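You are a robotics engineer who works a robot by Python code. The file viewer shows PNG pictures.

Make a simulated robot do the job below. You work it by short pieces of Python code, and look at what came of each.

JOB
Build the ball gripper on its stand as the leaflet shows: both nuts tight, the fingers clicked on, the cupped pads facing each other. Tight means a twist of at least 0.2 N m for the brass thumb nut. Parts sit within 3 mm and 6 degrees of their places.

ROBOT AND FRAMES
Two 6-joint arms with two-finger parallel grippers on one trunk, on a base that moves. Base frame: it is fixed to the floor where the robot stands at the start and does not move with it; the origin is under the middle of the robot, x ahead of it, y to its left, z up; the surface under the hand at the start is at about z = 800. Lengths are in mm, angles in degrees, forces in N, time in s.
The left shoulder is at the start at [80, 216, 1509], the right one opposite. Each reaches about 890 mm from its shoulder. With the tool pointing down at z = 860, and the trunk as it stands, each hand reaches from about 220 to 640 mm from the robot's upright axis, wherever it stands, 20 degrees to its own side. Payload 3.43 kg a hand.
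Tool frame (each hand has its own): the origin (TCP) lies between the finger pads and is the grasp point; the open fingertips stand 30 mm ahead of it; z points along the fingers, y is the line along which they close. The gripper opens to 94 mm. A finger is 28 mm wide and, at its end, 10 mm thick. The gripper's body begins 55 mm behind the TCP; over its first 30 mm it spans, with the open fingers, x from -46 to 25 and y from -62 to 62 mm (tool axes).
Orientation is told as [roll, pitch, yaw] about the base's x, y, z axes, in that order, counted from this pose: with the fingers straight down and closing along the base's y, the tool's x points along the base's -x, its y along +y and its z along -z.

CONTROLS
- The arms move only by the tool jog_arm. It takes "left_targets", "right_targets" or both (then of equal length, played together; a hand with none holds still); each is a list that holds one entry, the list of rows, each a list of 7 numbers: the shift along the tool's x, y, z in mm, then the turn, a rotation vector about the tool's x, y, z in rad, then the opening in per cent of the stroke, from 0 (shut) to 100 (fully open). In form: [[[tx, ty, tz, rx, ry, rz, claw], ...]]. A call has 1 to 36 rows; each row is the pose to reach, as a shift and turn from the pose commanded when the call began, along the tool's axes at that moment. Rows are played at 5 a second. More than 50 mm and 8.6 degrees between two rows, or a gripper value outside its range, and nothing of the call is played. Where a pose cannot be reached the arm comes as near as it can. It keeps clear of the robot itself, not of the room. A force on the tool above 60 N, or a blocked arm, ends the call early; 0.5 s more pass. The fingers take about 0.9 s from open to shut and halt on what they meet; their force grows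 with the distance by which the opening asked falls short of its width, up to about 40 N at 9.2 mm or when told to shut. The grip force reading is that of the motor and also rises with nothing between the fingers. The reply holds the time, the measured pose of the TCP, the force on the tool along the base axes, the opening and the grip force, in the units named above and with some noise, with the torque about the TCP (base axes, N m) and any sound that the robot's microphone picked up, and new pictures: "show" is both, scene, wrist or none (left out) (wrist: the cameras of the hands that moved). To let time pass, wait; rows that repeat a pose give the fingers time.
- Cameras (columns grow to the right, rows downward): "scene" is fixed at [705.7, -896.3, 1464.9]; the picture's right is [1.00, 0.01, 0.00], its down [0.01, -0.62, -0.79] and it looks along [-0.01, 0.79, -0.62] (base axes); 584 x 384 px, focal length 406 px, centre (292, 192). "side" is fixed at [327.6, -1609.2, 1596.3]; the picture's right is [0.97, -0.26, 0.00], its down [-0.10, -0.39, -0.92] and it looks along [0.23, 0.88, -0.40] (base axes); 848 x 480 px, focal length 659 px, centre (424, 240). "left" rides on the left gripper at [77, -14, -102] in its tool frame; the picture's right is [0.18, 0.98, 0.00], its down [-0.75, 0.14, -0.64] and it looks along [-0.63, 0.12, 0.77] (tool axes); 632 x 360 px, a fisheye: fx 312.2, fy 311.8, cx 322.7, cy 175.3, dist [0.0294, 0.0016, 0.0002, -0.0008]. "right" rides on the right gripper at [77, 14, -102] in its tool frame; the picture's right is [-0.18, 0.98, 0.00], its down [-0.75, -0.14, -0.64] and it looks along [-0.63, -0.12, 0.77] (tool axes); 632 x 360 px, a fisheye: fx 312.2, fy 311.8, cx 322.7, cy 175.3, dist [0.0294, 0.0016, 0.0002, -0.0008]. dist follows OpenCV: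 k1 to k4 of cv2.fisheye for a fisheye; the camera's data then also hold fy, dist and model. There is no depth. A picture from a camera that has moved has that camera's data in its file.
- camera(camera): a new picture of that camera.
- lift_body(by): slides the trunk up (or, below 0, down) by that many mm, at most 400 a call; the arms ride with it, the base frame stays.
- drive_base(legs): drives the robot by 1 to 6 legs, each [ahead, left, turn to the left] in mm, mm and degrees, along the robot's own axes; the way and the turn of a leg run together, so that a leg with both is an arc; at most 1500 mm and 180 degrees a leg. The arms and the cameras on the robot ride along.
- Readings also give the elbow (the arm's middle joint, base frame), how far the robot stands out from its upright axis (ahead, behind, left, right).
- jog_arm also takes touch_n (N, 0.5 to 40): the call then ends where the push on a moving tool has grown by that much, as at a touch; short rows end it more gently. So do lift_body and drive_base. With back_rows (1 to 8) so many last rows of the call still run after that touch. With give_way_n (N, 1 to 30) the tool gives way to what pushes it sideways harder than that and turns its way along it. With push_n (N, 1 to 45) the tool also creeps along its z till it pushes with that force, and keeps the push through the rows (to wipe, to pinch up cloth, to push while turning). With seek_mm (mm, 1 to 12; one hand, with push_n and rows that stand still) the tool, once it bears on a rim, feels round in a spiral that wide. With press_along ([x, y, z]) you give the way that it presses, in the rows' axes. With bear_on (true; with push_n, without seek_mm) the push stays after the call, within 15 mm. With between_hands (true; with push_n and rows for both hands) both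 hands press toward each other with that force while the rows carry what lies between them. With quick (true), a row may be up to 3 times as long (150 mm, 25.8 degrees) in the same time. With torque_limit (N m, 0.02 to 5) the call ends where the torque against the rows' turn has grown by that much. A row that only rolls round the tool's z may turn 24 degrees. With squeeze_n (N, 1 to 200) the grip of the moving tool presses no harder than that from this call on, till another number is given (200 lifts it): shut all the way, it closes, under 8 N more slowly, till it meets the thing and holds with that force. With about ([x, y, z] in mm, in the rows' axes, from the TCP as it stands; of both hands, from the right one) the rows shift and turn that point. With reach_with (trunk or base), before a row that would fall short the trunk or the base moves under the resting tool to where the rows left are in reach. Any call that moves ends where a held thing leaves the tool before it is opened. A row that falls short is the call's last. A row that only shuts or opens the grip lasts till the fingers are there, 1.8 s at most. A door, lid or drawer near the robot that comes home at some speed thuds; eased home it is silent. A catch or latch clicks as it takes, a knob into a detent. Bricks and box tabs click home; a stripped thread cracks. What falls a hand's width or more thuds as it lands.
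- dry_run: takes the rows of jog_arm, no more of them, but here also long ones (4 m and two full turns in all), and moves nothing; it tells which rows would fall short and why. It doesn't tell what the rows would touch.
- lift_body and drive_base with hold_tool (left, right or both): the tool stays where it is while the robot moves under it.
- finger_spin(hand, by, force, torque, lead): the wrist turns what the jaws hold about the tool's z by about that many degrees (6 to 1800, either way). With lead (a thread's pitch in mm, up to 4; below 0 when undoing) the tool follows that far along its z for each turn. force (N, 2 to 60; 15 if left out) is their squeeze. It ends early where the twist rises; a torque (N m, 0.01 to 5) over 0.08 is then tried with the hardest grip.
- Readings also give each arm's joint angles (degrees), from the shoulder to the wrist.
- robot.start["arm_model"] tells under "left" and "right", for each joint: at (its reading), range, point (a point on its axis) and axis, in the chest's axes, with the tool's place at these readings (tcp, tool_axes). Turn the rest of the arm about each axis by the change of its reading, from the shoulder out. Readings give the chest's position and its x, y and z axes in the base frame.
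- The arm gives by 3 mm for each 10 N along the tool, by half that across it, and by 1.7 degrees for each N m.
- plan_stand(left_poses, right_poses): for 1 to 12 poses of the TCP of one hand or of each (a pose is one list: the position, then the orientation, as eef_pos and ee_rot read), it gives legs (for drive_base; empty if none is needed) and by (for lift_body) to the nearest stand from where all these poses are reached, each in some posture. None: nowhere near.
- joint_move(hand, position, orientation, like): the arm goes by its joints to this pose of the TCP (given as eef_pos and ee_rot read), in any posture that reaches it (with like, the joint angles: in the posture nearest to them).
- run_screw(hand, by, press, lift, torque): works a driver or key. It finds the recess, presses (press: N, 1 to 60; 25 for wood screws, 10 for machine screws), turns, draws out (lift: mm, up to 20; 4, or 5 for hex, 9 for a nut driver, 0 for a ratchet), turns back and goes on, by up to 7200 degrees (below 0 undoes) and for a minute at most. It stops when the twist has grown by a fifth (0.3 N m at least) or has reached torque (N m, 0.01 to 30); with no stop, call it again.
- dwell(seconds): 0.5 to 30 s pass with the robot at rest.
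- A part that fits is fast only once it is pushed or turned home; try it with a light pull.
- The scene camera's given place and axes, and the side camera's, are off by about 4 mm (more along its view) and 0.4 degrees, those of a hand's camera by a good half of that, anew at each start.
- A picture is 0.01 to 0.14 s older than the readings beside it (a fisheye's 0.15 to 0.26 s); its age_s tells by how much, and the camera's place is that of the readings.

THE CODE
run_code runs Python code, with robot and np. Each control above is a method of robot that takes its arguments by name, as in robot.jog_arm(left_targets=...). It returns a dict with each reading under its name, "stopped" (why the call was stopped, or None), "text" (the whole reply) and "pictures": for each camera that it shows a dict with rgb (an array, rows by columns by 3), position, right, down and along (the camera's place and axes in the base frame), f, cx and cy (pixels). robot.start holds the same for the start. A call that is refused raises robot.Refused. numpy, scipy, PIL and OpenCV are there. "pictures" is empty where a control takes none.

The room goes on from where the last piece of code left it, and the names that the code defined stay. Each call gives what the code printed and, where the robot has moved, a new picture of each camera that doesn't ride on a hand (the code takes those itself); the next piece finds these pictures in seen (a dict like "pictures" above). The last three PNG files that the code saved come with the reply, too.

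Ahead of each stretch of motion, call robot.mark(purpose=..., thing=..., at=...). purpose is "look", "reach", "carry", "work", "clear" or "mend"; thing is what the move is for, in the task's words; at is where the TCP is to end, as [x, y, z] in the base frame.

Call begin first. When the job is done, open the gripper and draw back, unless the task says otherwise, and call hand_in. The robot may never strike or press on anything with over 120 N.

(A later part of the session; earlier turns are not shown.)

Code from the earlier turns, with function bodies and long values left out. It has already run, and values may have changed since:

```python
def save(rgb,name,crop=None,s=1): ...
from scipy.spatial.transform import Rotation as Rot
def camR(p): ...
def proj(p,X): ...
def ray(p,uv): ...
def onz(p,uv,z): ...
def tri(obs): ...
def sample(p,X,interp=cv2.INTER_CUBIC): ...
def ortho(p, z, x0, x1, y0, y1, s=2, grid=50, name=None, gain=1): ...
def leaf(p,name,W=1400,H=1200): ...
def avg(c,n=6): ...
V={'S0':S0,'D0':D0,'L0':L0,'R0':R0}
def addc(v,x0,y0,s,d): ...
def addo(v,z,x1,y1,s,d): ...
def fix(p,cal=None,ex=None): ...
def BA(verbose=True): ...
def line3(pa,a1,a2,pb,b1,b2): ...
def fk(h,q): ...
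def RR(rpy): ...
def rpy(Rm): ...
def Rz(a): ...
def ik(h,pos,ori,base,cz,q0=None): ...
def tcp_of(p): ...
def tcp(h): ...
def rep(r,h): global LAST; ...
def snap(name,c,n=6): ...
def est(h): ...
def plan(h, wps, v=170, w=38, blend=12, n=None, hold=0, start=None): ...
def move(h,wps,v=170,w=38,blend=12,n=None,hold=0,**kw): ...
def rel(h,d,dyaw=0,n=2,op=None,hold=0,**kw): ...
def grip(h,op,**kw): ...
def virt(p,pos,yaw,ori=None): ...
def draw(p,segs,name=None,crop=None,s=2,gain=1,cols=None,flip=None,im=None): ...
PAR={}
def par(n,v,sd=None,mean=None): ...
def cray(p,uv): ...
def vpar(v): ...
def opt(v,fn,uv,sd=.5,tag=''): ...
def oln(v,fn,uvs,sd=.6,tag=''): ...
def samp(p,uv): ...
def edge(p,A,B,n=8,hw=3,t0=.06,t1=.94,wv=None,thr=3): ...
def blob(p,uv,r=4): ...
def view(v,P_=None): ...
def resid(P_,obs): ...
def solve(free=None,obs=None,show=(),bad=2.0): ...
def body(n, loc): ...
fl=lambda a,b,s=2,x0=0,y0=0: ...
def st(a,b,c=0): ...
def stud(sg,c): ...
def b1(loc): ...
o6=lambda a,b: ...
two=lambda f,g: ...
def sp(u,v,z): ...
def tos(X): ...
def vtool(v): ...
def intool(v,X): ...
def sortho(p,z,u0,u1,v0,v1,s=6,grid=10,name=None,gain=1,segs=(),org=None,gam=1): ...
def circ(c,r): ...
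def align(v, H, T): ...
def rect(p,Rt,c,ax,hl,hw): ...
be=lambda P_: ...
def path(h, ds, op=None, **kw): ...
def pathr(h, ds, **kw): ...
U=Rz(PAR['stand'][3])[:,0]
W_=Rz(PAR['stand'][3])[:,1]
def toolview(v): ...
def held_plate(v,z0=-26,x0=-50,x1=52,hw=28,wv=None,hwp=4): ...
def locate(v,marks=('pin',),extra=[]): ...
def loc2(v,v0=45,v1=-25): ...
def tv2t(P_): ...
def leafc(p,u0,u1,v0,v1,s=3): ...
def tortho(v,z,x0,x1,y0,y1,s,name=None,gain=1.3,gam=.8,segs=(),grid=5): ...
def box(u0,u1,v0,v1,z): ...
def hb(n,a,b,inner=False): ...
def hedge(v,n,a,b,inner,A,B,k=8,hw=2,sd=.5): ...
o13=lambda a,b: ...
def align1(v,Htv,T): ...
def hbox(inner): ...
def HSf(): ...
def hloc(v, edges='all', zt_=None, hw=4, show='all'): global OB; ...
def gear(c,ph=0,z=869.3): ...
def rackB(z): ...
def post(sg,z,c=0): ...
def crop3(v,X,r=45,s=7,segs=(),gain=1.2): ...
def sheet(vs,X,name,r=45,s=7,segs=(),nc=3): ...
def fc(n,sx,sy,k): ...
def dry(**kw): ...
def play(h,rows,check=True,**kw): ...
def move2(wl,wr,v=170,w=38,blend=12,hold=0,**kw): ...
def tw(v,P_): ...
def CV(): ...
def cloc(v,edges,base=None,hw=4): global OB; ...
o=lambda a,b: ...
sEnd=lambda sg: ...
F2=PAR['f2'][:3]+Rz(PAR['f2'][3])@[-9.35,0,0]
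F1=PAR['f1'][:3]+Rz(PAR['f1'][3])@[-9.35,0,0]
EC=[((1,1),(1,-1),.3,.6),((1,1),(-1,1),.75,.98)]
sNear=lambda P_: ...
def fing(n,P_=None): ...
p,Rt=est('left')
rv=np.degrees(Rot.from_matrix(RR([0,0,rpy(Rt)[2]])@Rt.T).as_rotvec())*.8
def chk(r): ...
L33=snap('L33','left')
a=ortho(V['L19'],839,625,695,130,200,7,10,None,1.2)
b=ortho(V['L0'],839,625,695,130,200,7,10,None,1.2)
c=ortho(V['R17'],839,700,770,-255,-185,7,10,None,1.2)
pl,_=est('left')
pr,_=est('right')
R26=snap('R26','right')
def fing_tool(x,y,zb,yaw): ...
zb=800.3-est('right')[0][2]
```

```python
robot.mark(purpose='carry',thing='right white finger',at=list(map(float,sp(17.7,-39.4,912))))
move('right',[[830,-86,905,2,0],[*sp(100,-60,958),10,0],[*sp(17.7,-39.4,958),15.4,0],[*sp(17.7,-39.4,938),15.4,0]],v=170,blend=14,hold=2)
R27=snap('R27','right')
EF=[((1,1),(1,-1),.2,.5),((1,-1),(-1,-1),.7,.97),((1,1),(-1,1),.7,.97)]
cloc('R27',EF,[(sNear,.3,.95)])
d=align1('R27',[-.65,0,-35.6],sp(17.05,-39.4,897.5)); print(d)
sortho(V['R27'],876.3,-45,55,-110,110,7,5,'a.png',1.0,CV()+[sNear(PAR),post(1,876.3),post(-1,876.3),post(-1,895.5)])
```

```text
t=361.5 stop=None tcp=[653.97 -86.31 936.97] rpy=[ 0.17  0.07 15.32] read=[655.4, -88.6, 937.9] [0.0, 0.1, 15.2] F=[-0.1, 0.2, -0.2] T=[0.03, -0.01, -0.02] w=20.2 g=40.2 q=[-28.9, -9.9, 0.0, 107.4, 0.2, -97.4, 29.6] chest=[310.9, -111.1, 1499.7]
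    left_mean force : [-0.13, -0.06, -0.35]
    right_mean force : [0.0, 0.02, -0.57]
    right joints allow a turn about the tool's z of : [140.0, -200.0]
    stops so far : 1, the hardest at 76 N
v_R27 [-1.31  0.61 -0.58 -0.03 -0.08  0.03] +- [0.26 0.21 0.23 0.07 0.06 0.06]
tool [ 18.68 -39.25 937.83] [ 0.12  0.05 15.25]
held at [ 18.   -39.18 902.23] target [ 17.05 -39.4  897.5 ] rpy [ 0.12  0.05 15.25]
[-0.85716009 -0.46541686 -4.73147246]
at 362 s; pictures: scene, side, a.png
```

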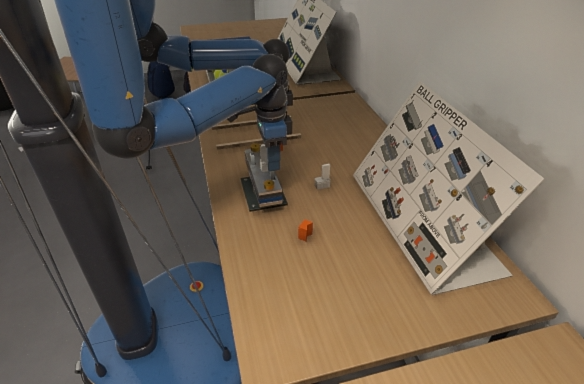

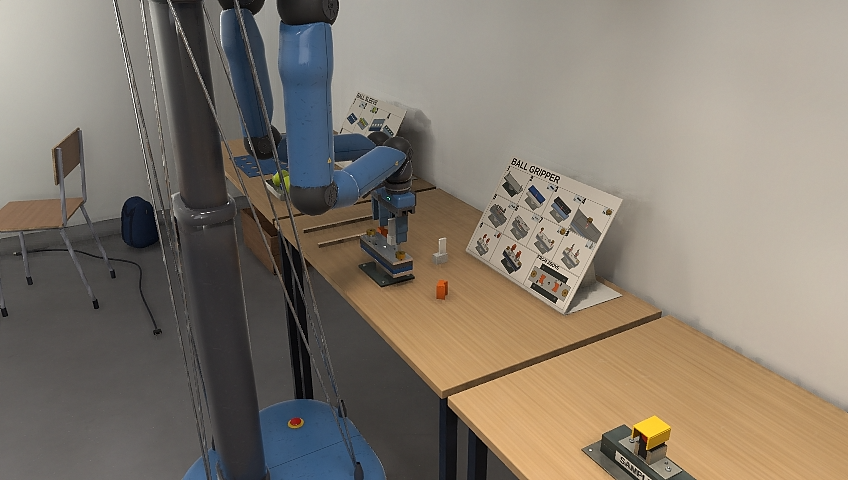

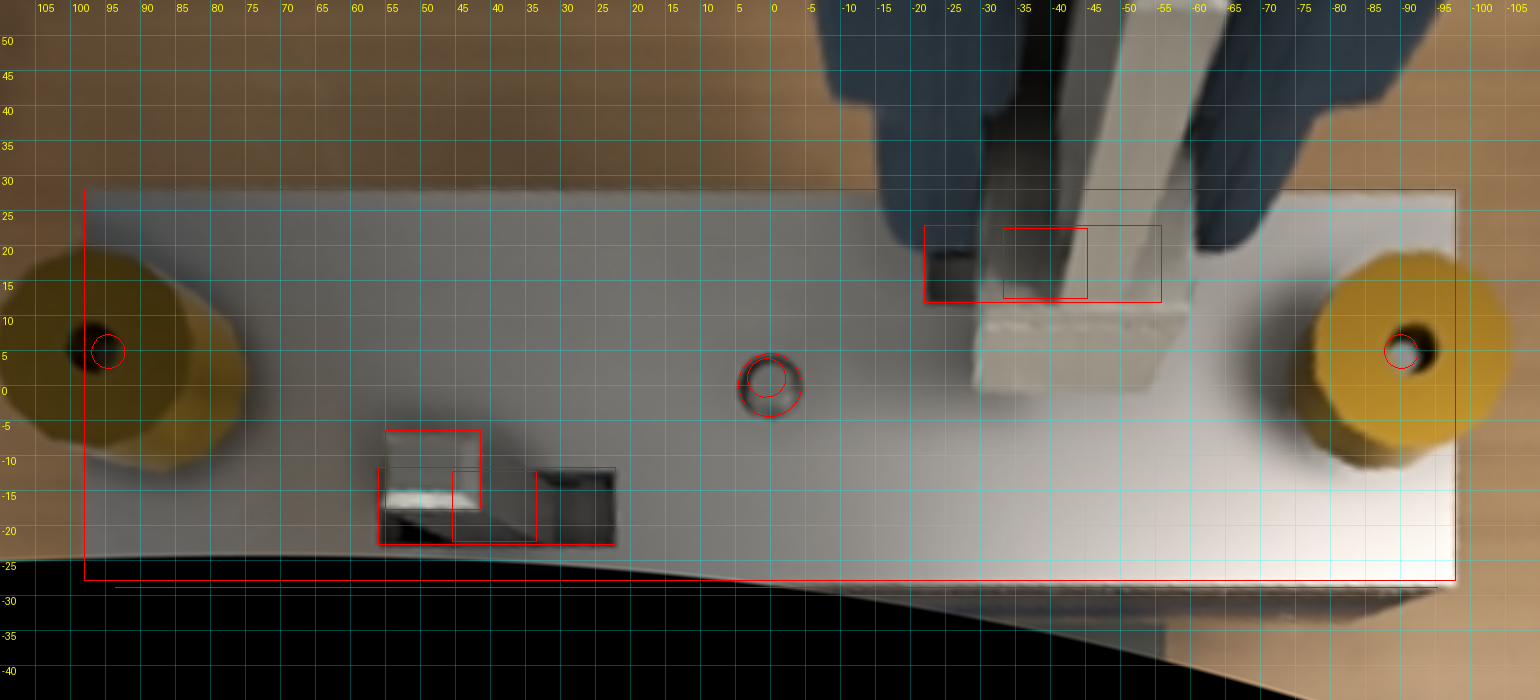

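```python
dd=-1.1*U[:2]-.2*W_[:2]
r=path('right',[[*dd,-k,0.05] for k in [1,3,5,7.5,10.5,14,17.5,20.5,23,25,26.5,28,29.5]],touch_n=6)
R28=snap('R28','right')
cloc('R28',EF,[(sNear,.55,.95)])
sortho(V['R28'],876.3,-45,55,-110,110,7,5,'a.png',1.0,CV())
```

```text
t=364.4 stop=stopped in row 12 (right hand): the force on the tool changed by as much as was asked; the commanded pose now lies on the row's line, as far along as the tool got tcp=[652.27 -87.47 914.38] rpy=[ 0.07  0.15 15.35] read=[652.1, -88.5, 913.8] [0.0, 0.1, 15.2] F=[-0.2, 0.1, 0.5] T=[-0.04, -0.01, 0.02] w=20.2 g=39.9 q=[-29.2, -10.1, 0.0, 103.5, 0.1, -93.4, 29.9] chest=[310.8, -111.1, 1499.6]
    right joints allow a turn about the tool's z of : [140.0, -200.0]
    heard : snap
    stops so far : 1, the hardest at 76 N
    stopped in row 12 (right hand) : the force on the tool changed by as much as was asked; the commanded pose now lies on the row's line, as far along as the tool got
v_R28 [-0.53 -0.25 -0.93 -0.01 -0.05  0.09] +- [0.25 0.19 0.19 0.07 0.06 0.06]
  off R28 E(1, 1)(1, -1) [0.8 0.8 0.9 1.2 1. ]
tool [ 15.99 -38.92 914.95] [ 0.08  0.14 15.25]
at 364 s; pictures: scene, side, a.png
```

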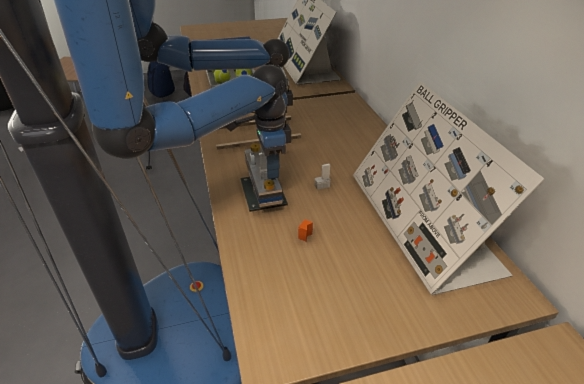

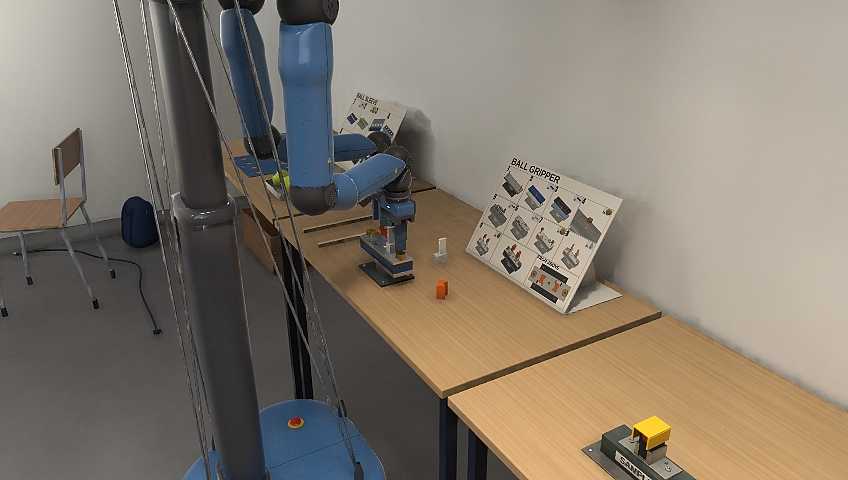

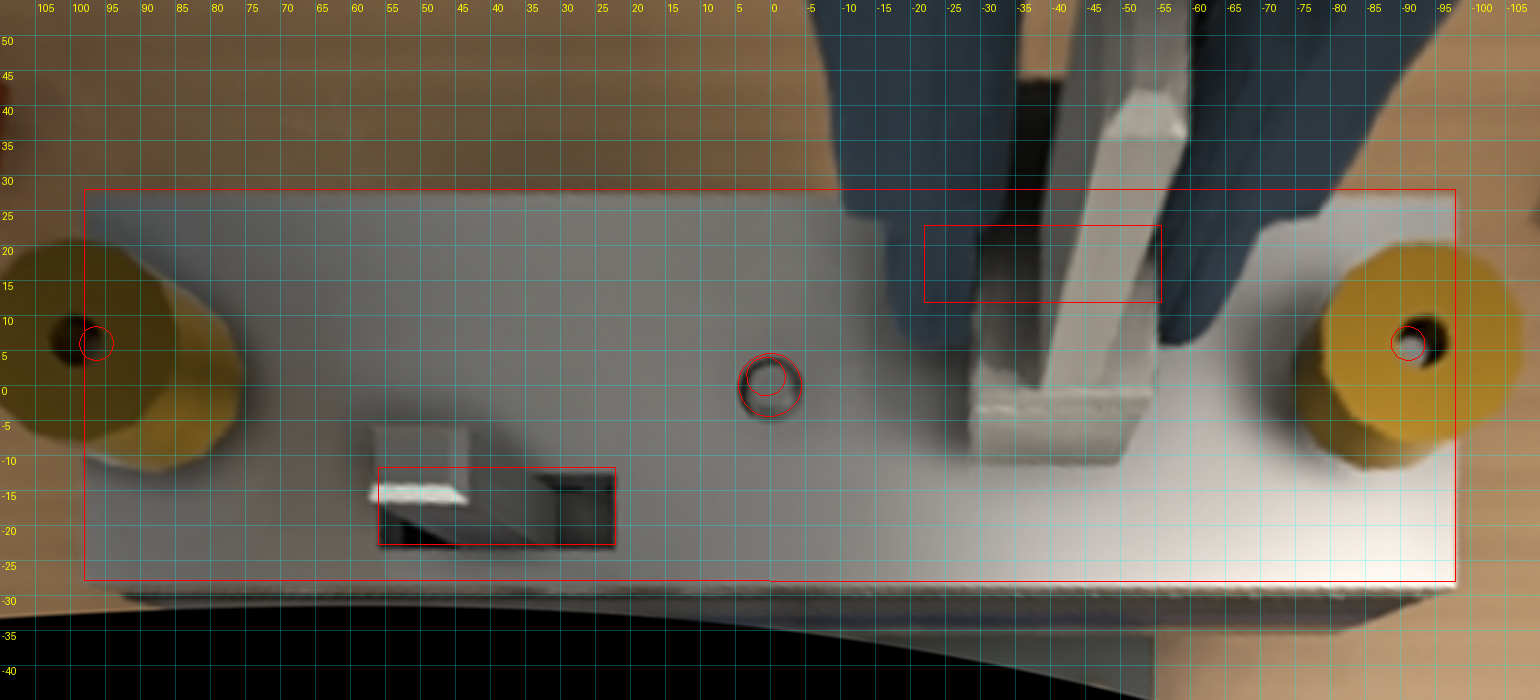

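```python
robot.mark(purpose='work',thing='right white finger',at=list(map(float,sp(17,-39.2,913))))
r=path('right',[[0,0,0,0]]*4,push_n=15)
r=path('right',[[0,0,k,0] for k in [2,3.5,4.5,5.3,6,6.6,7.2,7.2,7.2]])
```

```text
t=365.3 stop=None tcp=[652.24 -86.84 914.66] rpy=[ 0.09 -0.06 15.27] read=[651.9, -88.5, 913.7] [0.1, -0.2, 15.3] F=[0.6, -2.0, 14.0] T=[-0.06, 0.03, 0.03] w=20.2 g=39.8 q=[-29.3, -10.0, 0.0, 103.4, 0.0, -93.3, 30.0] chest=[309.2, -110.7, 1500.9]
    left_mean force : [-0.05, 0.28, 0.0]
    right_mean force : [1.38, -2.52, 12.31]
    right joints allow a turn about the tool's z of : [140.0, -200.0]
    stops so far : 1, the hardest at 76 N
t=367.2 stop=None tcp=[651.09 -87.41 915.29] rpy=[ 0.07  0.15 15.24] read=[652.0, -88.6, 914.3] [-0.1, 0.1, 15.2] F=[-0.3, 0.6, -4.0] T=[0.0, -0.07, -0.02] w=20.2 g=40.0 q=[-29.3, -10.1, 0.0, 103.6, 0.1, -93.5, 30.0] chest=[311.3, -109.9, 1499.7]
    left_mean force : [-0.09, 0.16, -0.23]
    right_mean force : [-0.58, 1.03, -4.64]
    right joints allow a turn about the tool's z of : [140.0, -200.0]
    stops so far : 1, the hardest at 76 N
at 367 s; pictures: scene, side
```

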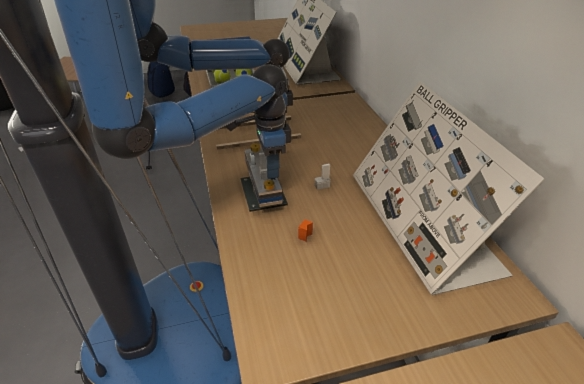

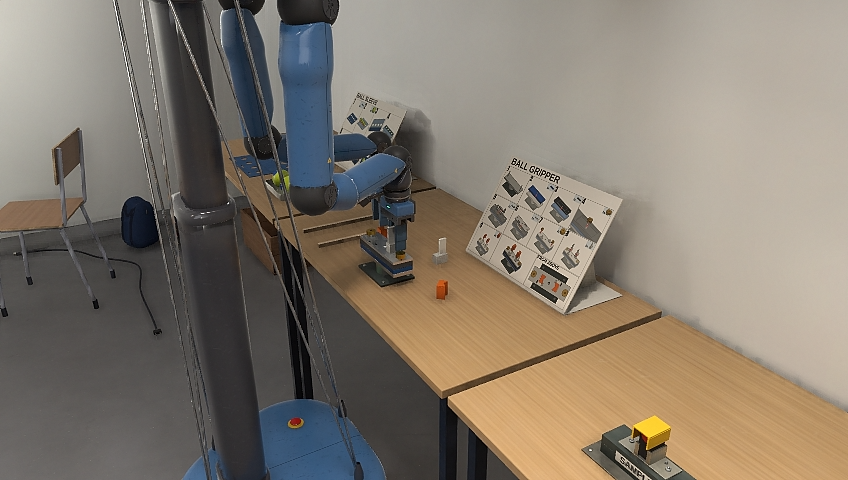

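```python
print(tcp('right'),tcp('left'))
```

```text
(array([651.08544707, -87.41119939, 915.28532119]), array([[-0.96483906, -0.26282638, -0.00280832],
       [-0.26282893,  0.96484228,  0.00057556],
       [ 0.00255832,  0.00129343, -0.99999589]])) (array([657.432793  , 160.41357341, 888.31353546]), array([[-0.98701833, -0.16060571,  0.00079199],
       [-0.16060762,  0.98700248, -0.00559499],
       [ 0.00011689, -0.00564956, -0.99998403]]))
at 367 s; pictures: none, as the robot has not moved
```

```python
print({k:np.round(v,2) for k,v in PAR.items() if not k.startswith('v_')})
print(F1,F2,list(V.keys()))
s=snap('S40','scene'); draw(s,[],'a.png',(170,60,430,250),4,1.2)
s=snap('D40','side'); draw(s,[],'b.png',(330,170,560,330),4,1.2)
s=snap('R29','right'); draw(s,[],'c.png',None,2,1.2)
```

```text
{'cal_scene': array([ 0.67, -0.62, -4.66, -0.25,  0.27,  0.13]), 'cal_side': array([ 0.68,  1.89, -1.14, -0.1 , -0.29,  0.2 ]), 'cal_left': array([-0.24,  0.93,  0.29, -0.07, -0.05, -0.13]), 'cal_right': array([ 0.54,  0.27,  4.  ,  0.09, -0.08,  0.17]), 'stand': array([625.82, -54.88, 843.68,  15.37]), 'sdim': array([27.64, 97.7 , 45.41]), 'blue0': array([886.08, 275.63, 810.65,   3.56]), 'blue1': array([835.44, 353.45,   0.  ,   4.52]), 'cover0': array([ 726.2 , -414.67,  805.  ,   81.6 ]), 'hous0': array([490.07, 228.81, 825.5 , 105.37]), 'nA': array([949.26, 187.76, 814.89]), 'nB': array([ 870.15, -363.69,  815.88]), 'pin': array([737.66,  56.17, 809.27]), 'sNL': array([574.46, -10.96, 807.75]), 'sNR': array([ 604.24, -119.11,  807.93]), 'bw': array([49.92]), 'blue2': array([626.3 , -56.05, 854.24,  15.37]), 'hous2': array([625.12, -54.87, 870.33,  15.51]), 'pock': array([22.65, 56.07]), 'pint': array([625.94, -54.74, 878.74]), 'f1': array([783.37, -26.78, 800.12,  18.41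]), 'f2': array([824.54, -85.21, 800.42, 181.11]), 'fd': array([18.1 , 10.31, 23.54, -1.82, 17.74,  3.05, 67.17]), 'cov2': array([625.82, -54.88, 876.3 ,  15.37])}
[774.50050905 -29.73627224 800.11668893] [833.88940201 -85.02487191 800.41882663] ['S0', 'D0', 'L0', 'R0', 'L1', 'R1', 'L2', 'S2', 'D2', 'L3', 'L4', 'L5', 'L6', 'L7', 'L8', 'S8', 'D8', 'L9', 'L10', 'L11', 'L12', 'L13', 'L14', 'L15', 'L16', 'L17', 'L18', 'L19', 'R2', 'L20', 'L21', 'L22', 'L23', 'L24', 'L25', 'L26', 'R3', 'R4', 'R5', 'R6', 'R7', 'R8', 'R9', 'R10', 'R11', 'R12', 'R13', 'R14', 'R15', 'L27', 'R16', 'R17', 'L28', 'R18', 'R19', 'R20', 'R21', 'R22', 'R23', 'R24', 'L29', 'L30', 'L31', 'L32', 'R25', 'L33', 'R26', 'R27', 'R28']
at 367 s; pictures: a.png, b.png, c.png
```

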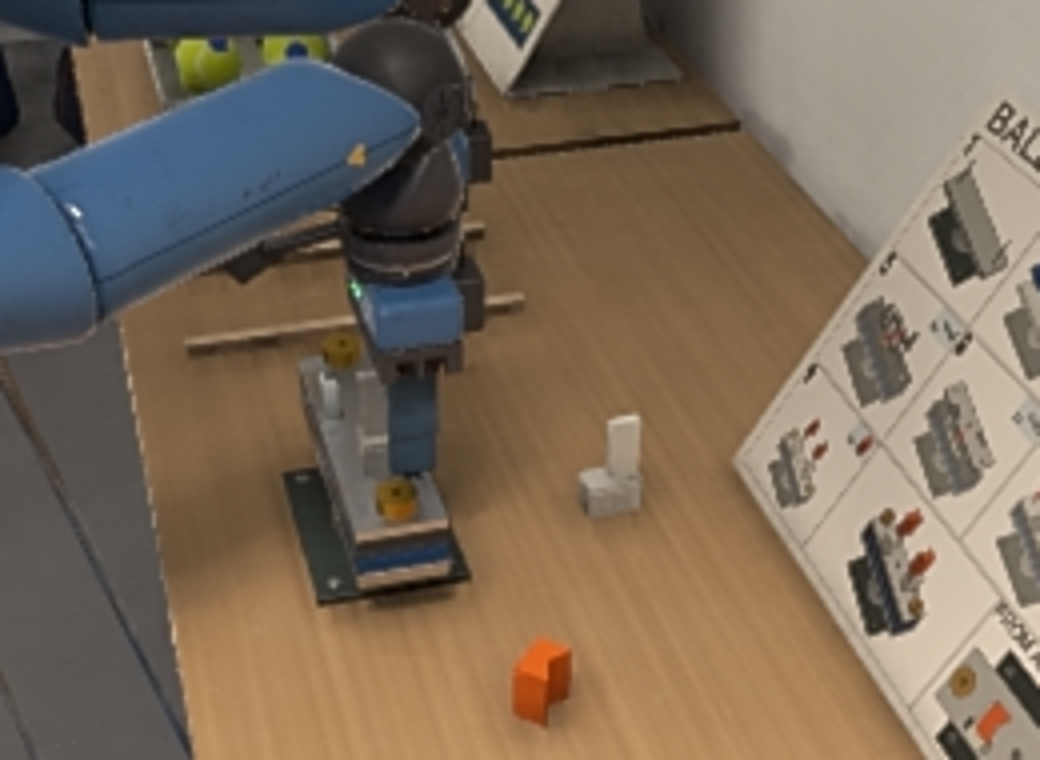

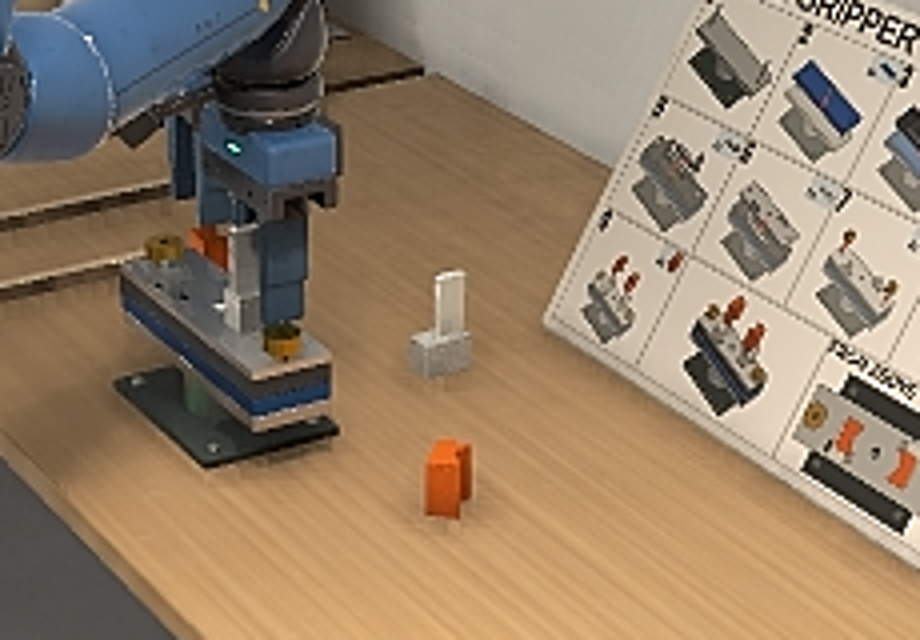

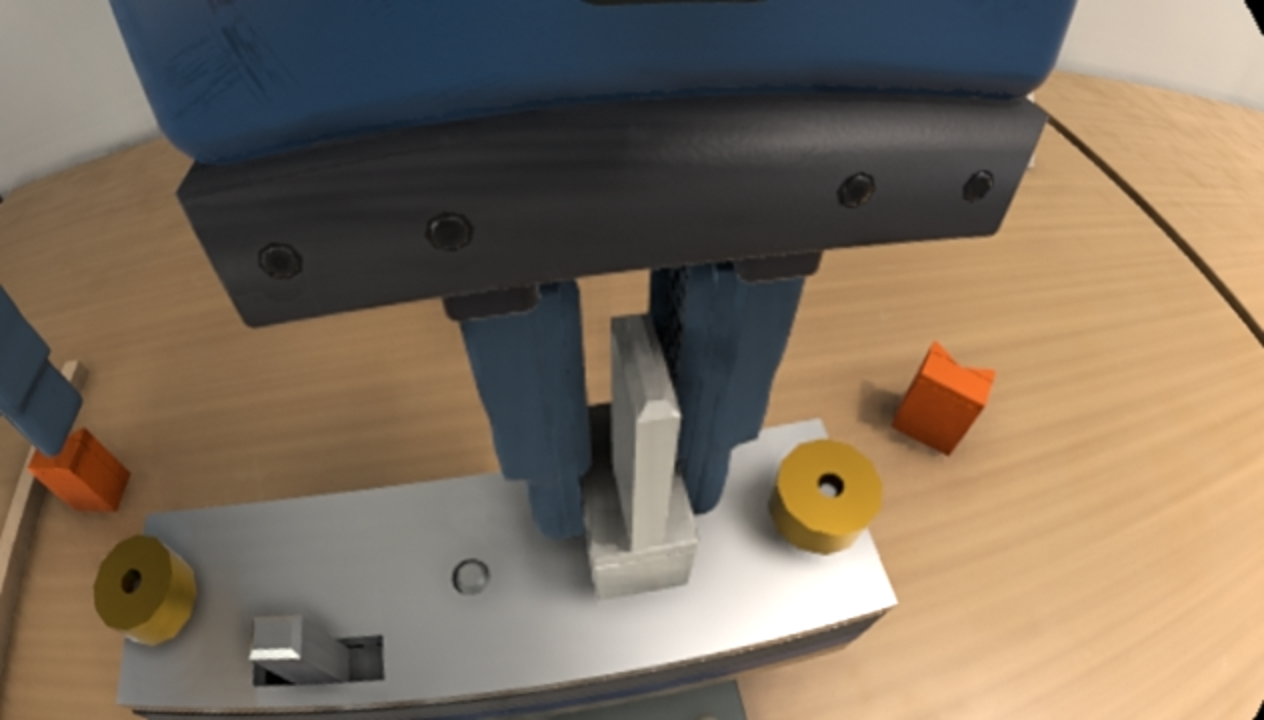

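```python
robot.mark(purpose='clear',thing='right white finger',at=[float(x) for x in sp(62,-39.3,935)])
r=path('right',[[0,0,-1.2,0,30]])
robot.mark(purpose='reach',thing='left white finger',at=[774.5,-29.7,836])
a=sp(30,-39.3,932); b=sp(66,-39.3,936)
r=move('right',[[*a,15.3,31],[*b,15.5,36],[F1[0]-8,F1[1]-3,915,18.4,38],[F1[0],F1[1],880,18.4,38]],v=130,hold=2)
p=snap('R30','right'); draw(p,fing('f1'),'a.png',(170,80,470,360),3.5,1.2)
tortho('R30',823.6-tcp('right')[0][2],-30,45,-30,30,12,'b.png')
```

```text
t=368.5 stop=None tcp=[650.9 -87.1 913.8] rpy=[ 0.08  0.13 15.31] read=[652.3, -89.1, 913.3] [-0.1, 0.1, 15.2] F=[0.2, -0.4, -0.8] T=[0.01, -0.01, -0.01] w=30.2 g=0.0 q=[-29.4, -10.2, 0.0, 103.4, 0.1, -93.3, 30.1] chest=[311.0, -110.1, 1499.8]
    right joints allow a turn about the tool's z of : [140.0, -200.0]
    stops so far : 1, the hardest at 76 N
t=371.0 stop=None tcp=[773.24 -28.62 881.82] rpy=[-0.17 -0.28 18.46] read=[774.0, -30.2, 881.8] [-0.1, -0.3, 18.4] F=[0.2, -1.2, 0.3] T=[-0.01, 0.01, -0.02] w=36.9 g=0.1 q=[-23.2, 11.4, 0.0, 73.3, -0.2, -84.4, 20.7] chest=[311.1, -110.0, 1499.8]
    left_mean force : [-0.21, 0.11, 0.08]
    right_mean force : [0.29, -0.28, -0.27]
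    right joints allow a turn about the tool's z of : [150.0, -190.0]
    stops so far : 1, the hardest at 76 N
at 371 s; pictures: scene, side, a.png, b.png
```

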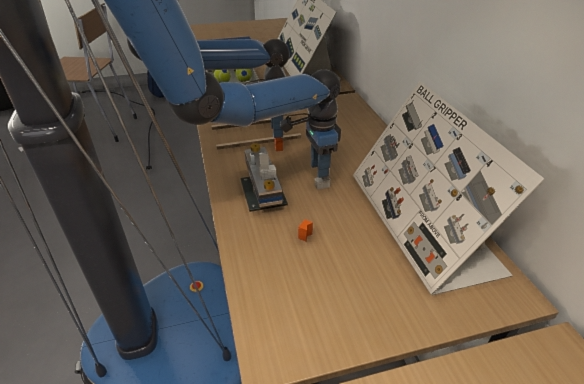

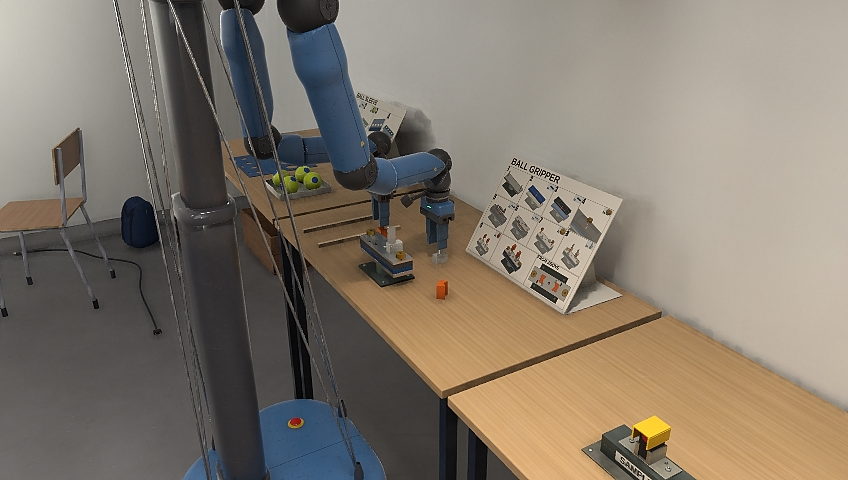

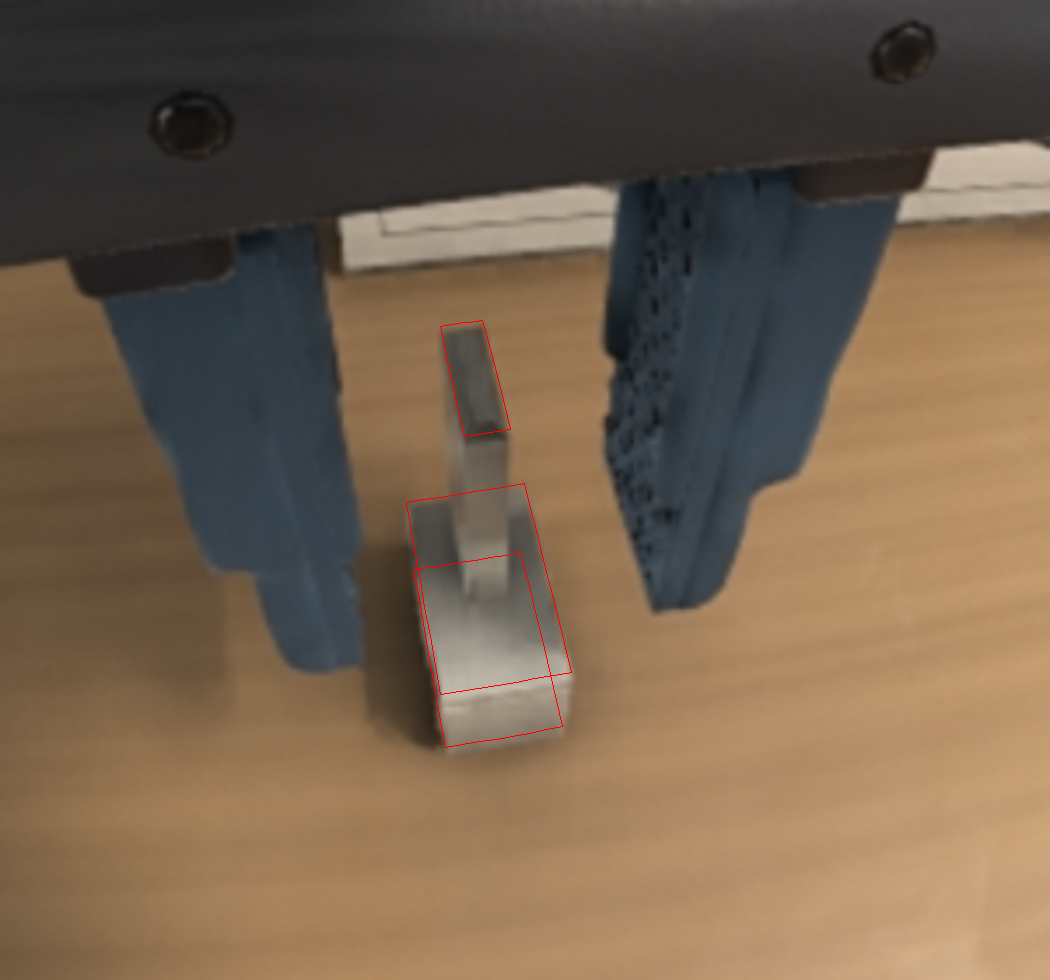

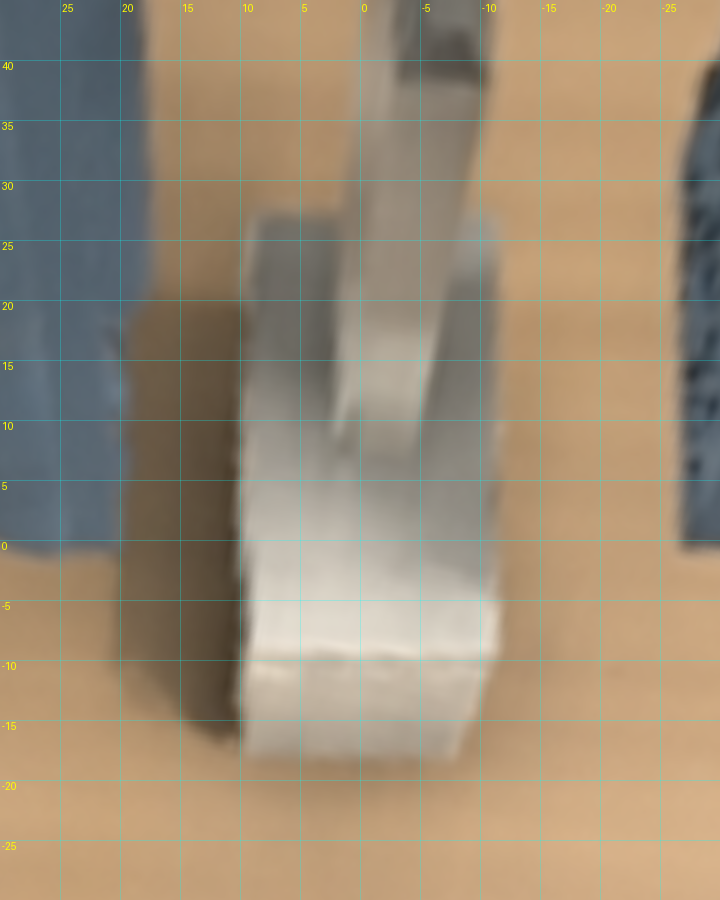

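```python
p0,_=est('right'); d=Rz(18.4)@[-0.4,-0.6,0]
r=move('right',[[p0[0]+d[0],p0[1]+d[1],835.6,18.2,30]],v=90)
r=grip('right',0)
p=snap('R31','right'); z=tcp('right')[0][2]; print(z)
draw(p,[],'a.png',(170,80,470,360),3.5,1.2)
tortho('R31',-35.6+23.5,-30,45,-30,30,12,'b.png')
tortho('R31',-35.6,-30,45,-30,30,12,'c.png')
```

```text
t=372.7 stop=None tcp=[774.39 -30.05 835.67] rpy=[ 0.15  0.22 18.1 ] read=[774.1, -29.5, 834.5] [0.3, 0.0, 18.2] F=[-0.4, 0.1, -0.3] T=[-0.02, -0.01, 0.03] w=29.0 g=0.0 q=[-22.9, 14.2, 0.0, 60.7, 0.3, -74.9, 20.7] chest=[311.0, -110.1, 1499.8]
    right joints allow a turn about the tool's z of : [150.0, -190.0]
    stops so far : 1, the hardest at 76 N
t=373.3 stop=None tcp=[772.35 -28.64 835.87] rpy=[ 0.37  0.11 18.16] read=[772.7, -31.1, 834.9] [0.3, 0.0, 18.2] F=[-0.1, 0.7, 1.7] T=[-0.01, -0.04, -0.01] w=20.0 g=39.5 q=[-23.0, 14.1, 0.0, 60.8, 0.3, -74.9, 20.8] chest=[311.0, -110.1, 1499.8]
    left_mean force : [0.18, -0.07, -0.07]
    right_mean force : [0.21, -0.07, 0.4]
    right joints allow a turn about the tool's z of : [150.0, -190.0]
    stops so far : 1, the hardest at 76 N
835.8707027660705
at 373 s; pictures: scene, side, a.png, b.png, c.png
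```

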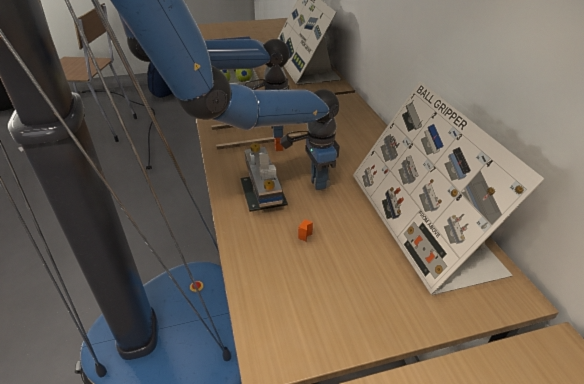

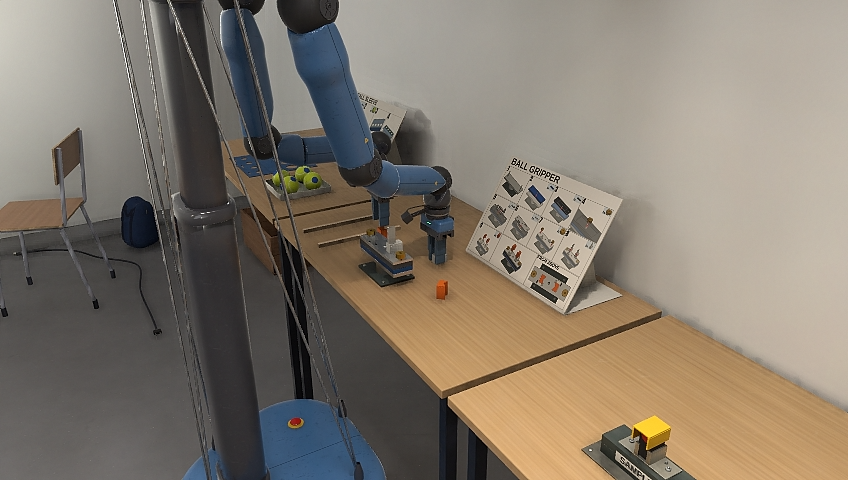

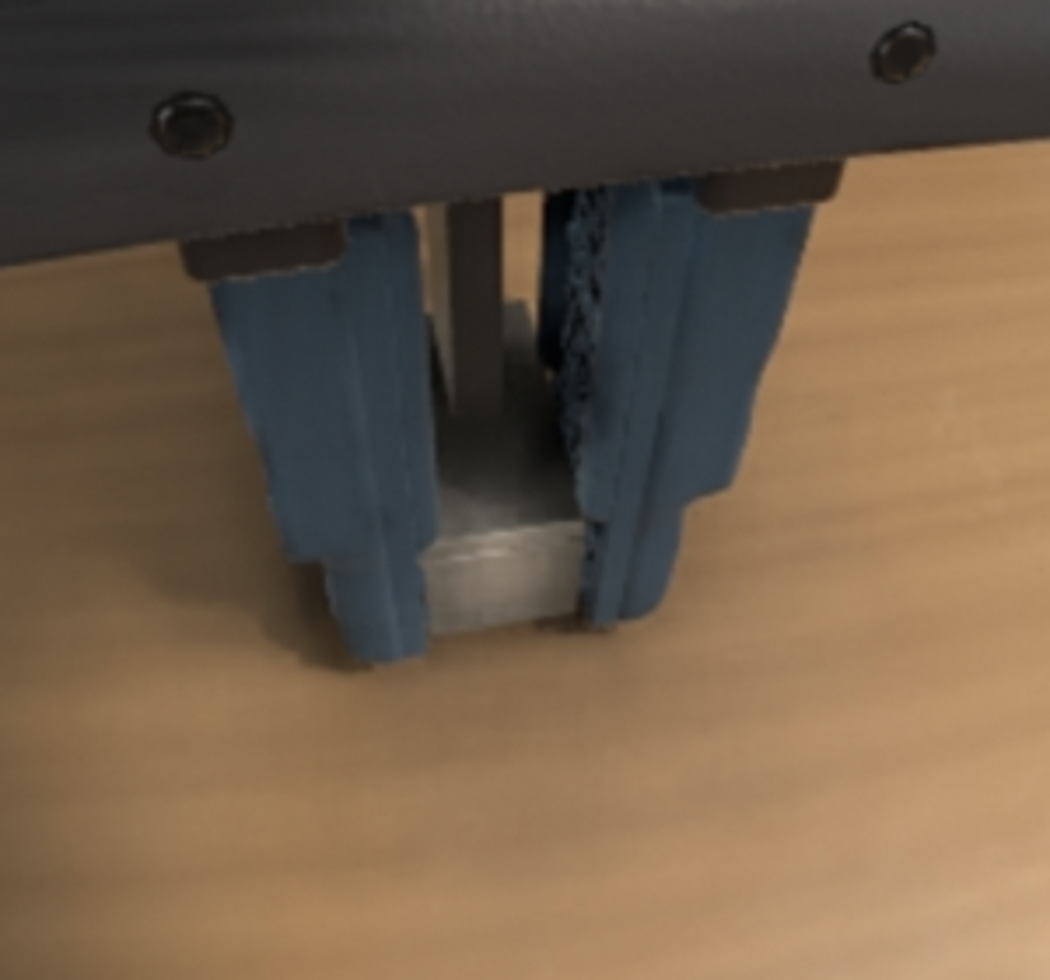

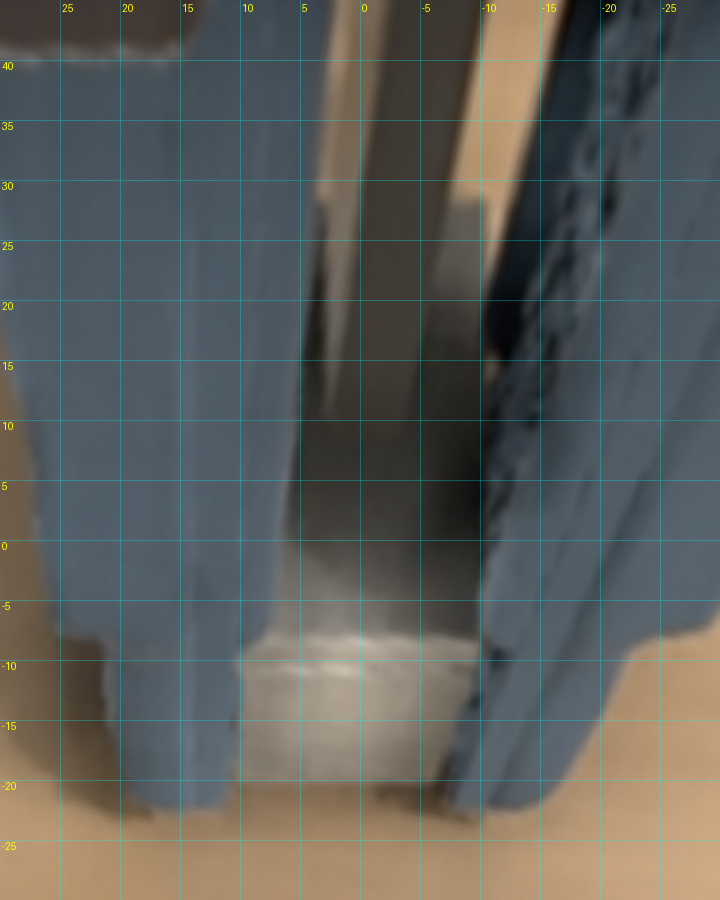

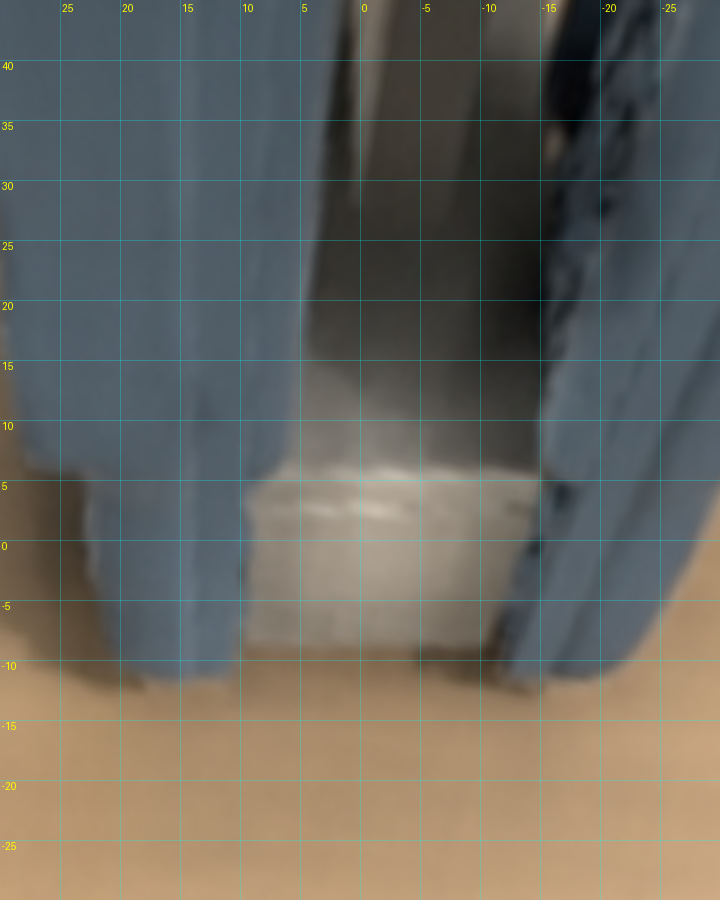

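```python
T=sp(-17.7,39.3,938)
robot.mark(purpose='carry',thing='left white finger',at=[float(x) for x in sp(-17.7,39.3,914)])
p0,_=est('right')
r=move('right',[[p0[0],p0[1],880,18.2,0],[*sp(100,5,943),17,0],[*sp(10,36,945),15.5,0],[*sp(-17.9,39.3,938),15.37,0]],v=140,hold=2)
p=snap('R32','right'); draw(p,CV()+[post(-1,897.5),post(-1,876.3)],'a.png',None,2,1.2)
draw(p,[],'b.png',(220,150,420,340),5,1.2)
```

```text
t=376.2 stop=None tcp=[600.23 -22.74 936.89] rpy=[-0.22  0.19 15.31] read=[599.6, -22.5, 936.4] [-0.2, 0.1, 15.4] F=[0.2, -0.2, 0.3] T=[-0.01, 0.04, 0.04] w=20.1 g=40.2 q=[-44.8, -6.7, 0.0, 104.3, -0.1, -97.8, 45.4] chest=[311.0, -110.0, 1499.8]
    left_mean force : [0.35, -0.09, 0.0]
    right_mean force : [-0.13, 0.32, 0.1]
    right joints allow a turn about the tool's z of : [120.0, -210.0]
    stops so far : 1, the hardest at 76 N
at 376 s; pictures: scene, side, a.png, b.png
```

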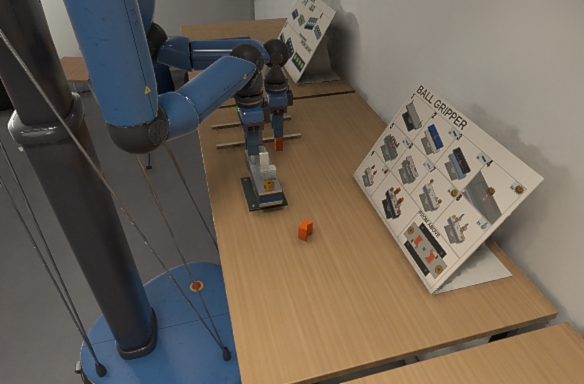

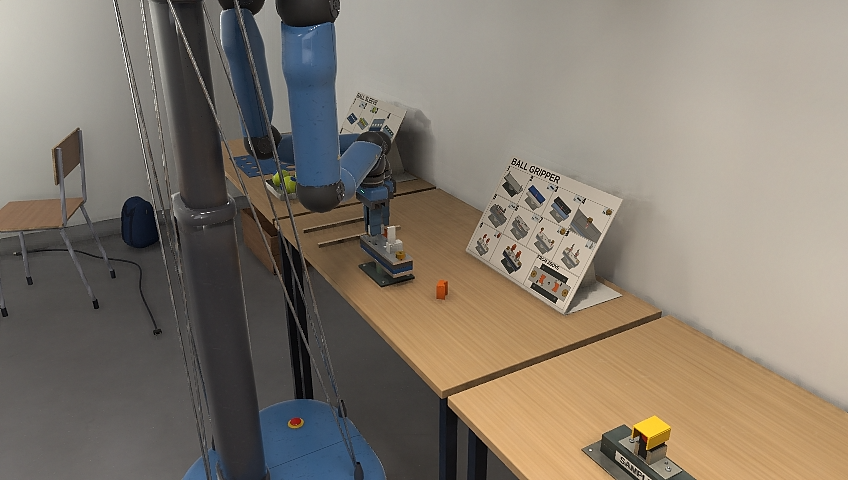

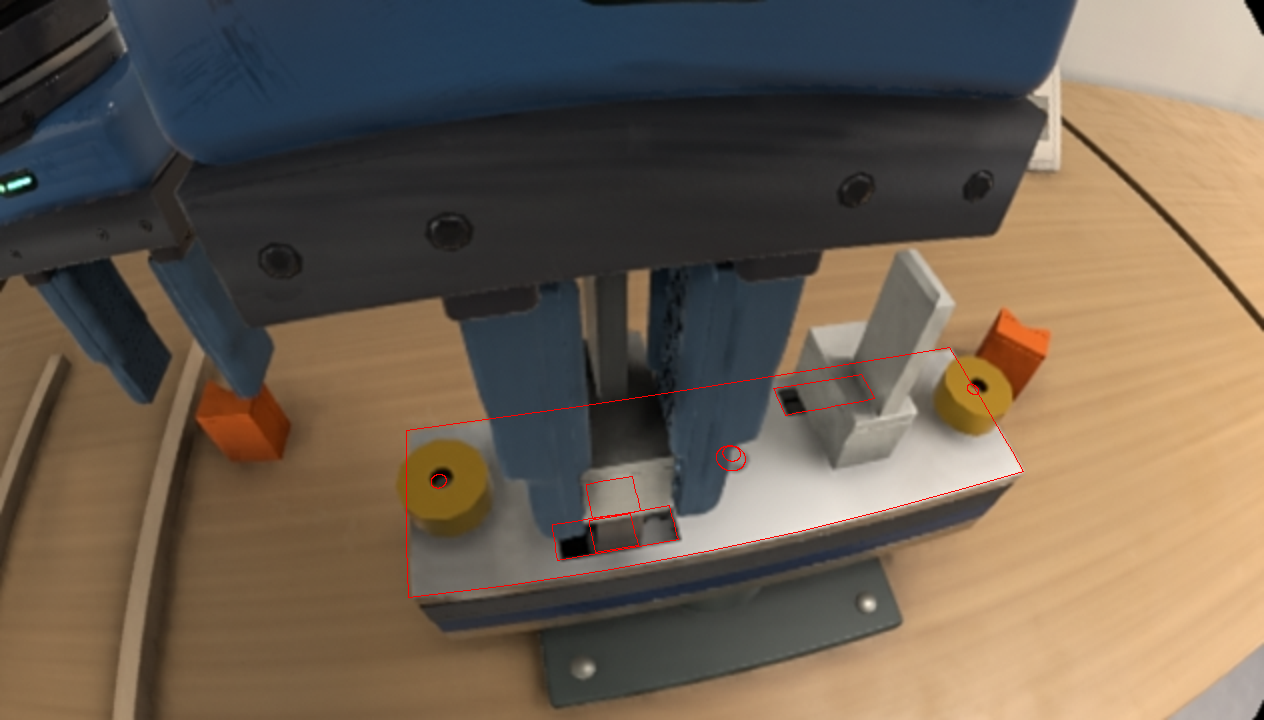

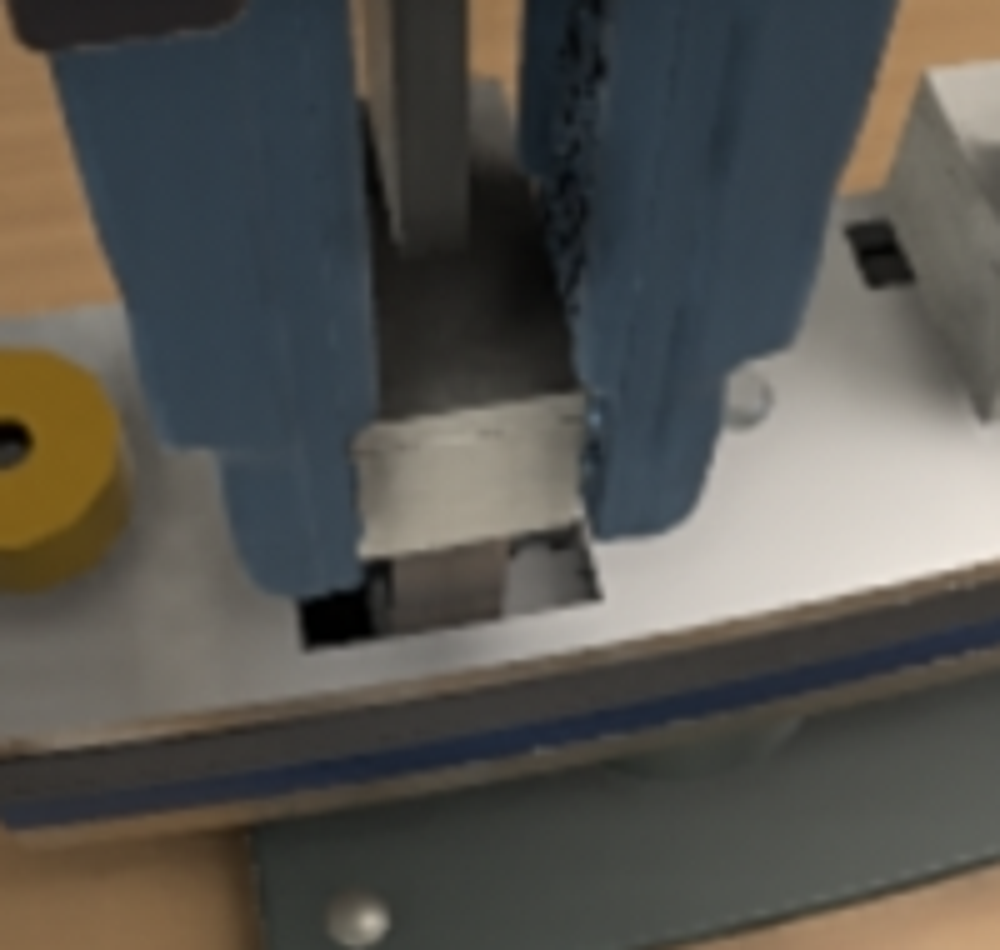

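```python
print(EF,EC,be)
print([ (a,tos(hb('cov2',*a)(PAR)).round(1)) for a in[(1,1),(1,-1),(-1,-1),(-1,1)]])
E2=[((1,1),(1,-1),.02,.1),((1,-1),(-1,-1),.75,.97),((1,1),(-1,1),.04,.2),((-1,1),(1,1),.04,.35)]
cloc('R32',E2,[(sNear,.1,.9)])
q=fix(V['R32'],np.zeros(6),PAR['v_R32'])
d=align1('R32',[0.2,0,-35.3],sp(-17.5,39.3,897.5)); print(d, Rz(-15.37)@d)
sortho(q,876.3,-40,35,10,105,11,10,'a.png',1.3,CV()+[post(-1,897.5),post(-1,876.3)])
sortho(q,876.3,-40,45,-105,10,9,10,'b.png',1.1,CV())
```

```text
[((1, 1), (1, -1), 0.2, 0.5), ((1, -1), (-1, -1), 0.7, 0.97), ((1, 1), (-1, 1), 0.7, 0.97)] [((1, 1), (1, -1), 0.3, 0.6), ((1, 1), (-1, 1), 0.75, 0.98)] <function <lambda> at 0x7f605da26e80>
[((1, 1), array([ 28. ,  98. , 876.3])), ((1, -1), array([ 28. , -98. , 876.3])), ((-1, -1), array([-28. , -98. , 876.3])), ((-1, 1), array([-28. ,  98. , 876.3]))]
v_R32 [ 0.75  0.31 -0.55 -0.01  0.03 -0.01] +- [0.26 0.24 0.25 0.07 0.06 0.06]
tool [-16.1   38.58 937.52] [-0.21  0.19 15.34]
held at [-16.02  38.46 902.22] target [-17.5  39.3 897.5] rpy [-0.21  0.19 15.34]
[-1.65210173  0.42010113 -4.71971818] [-1.48166484  0.84296761 -4.71971818]
at 376 s; pictures: a.png, b.png
```

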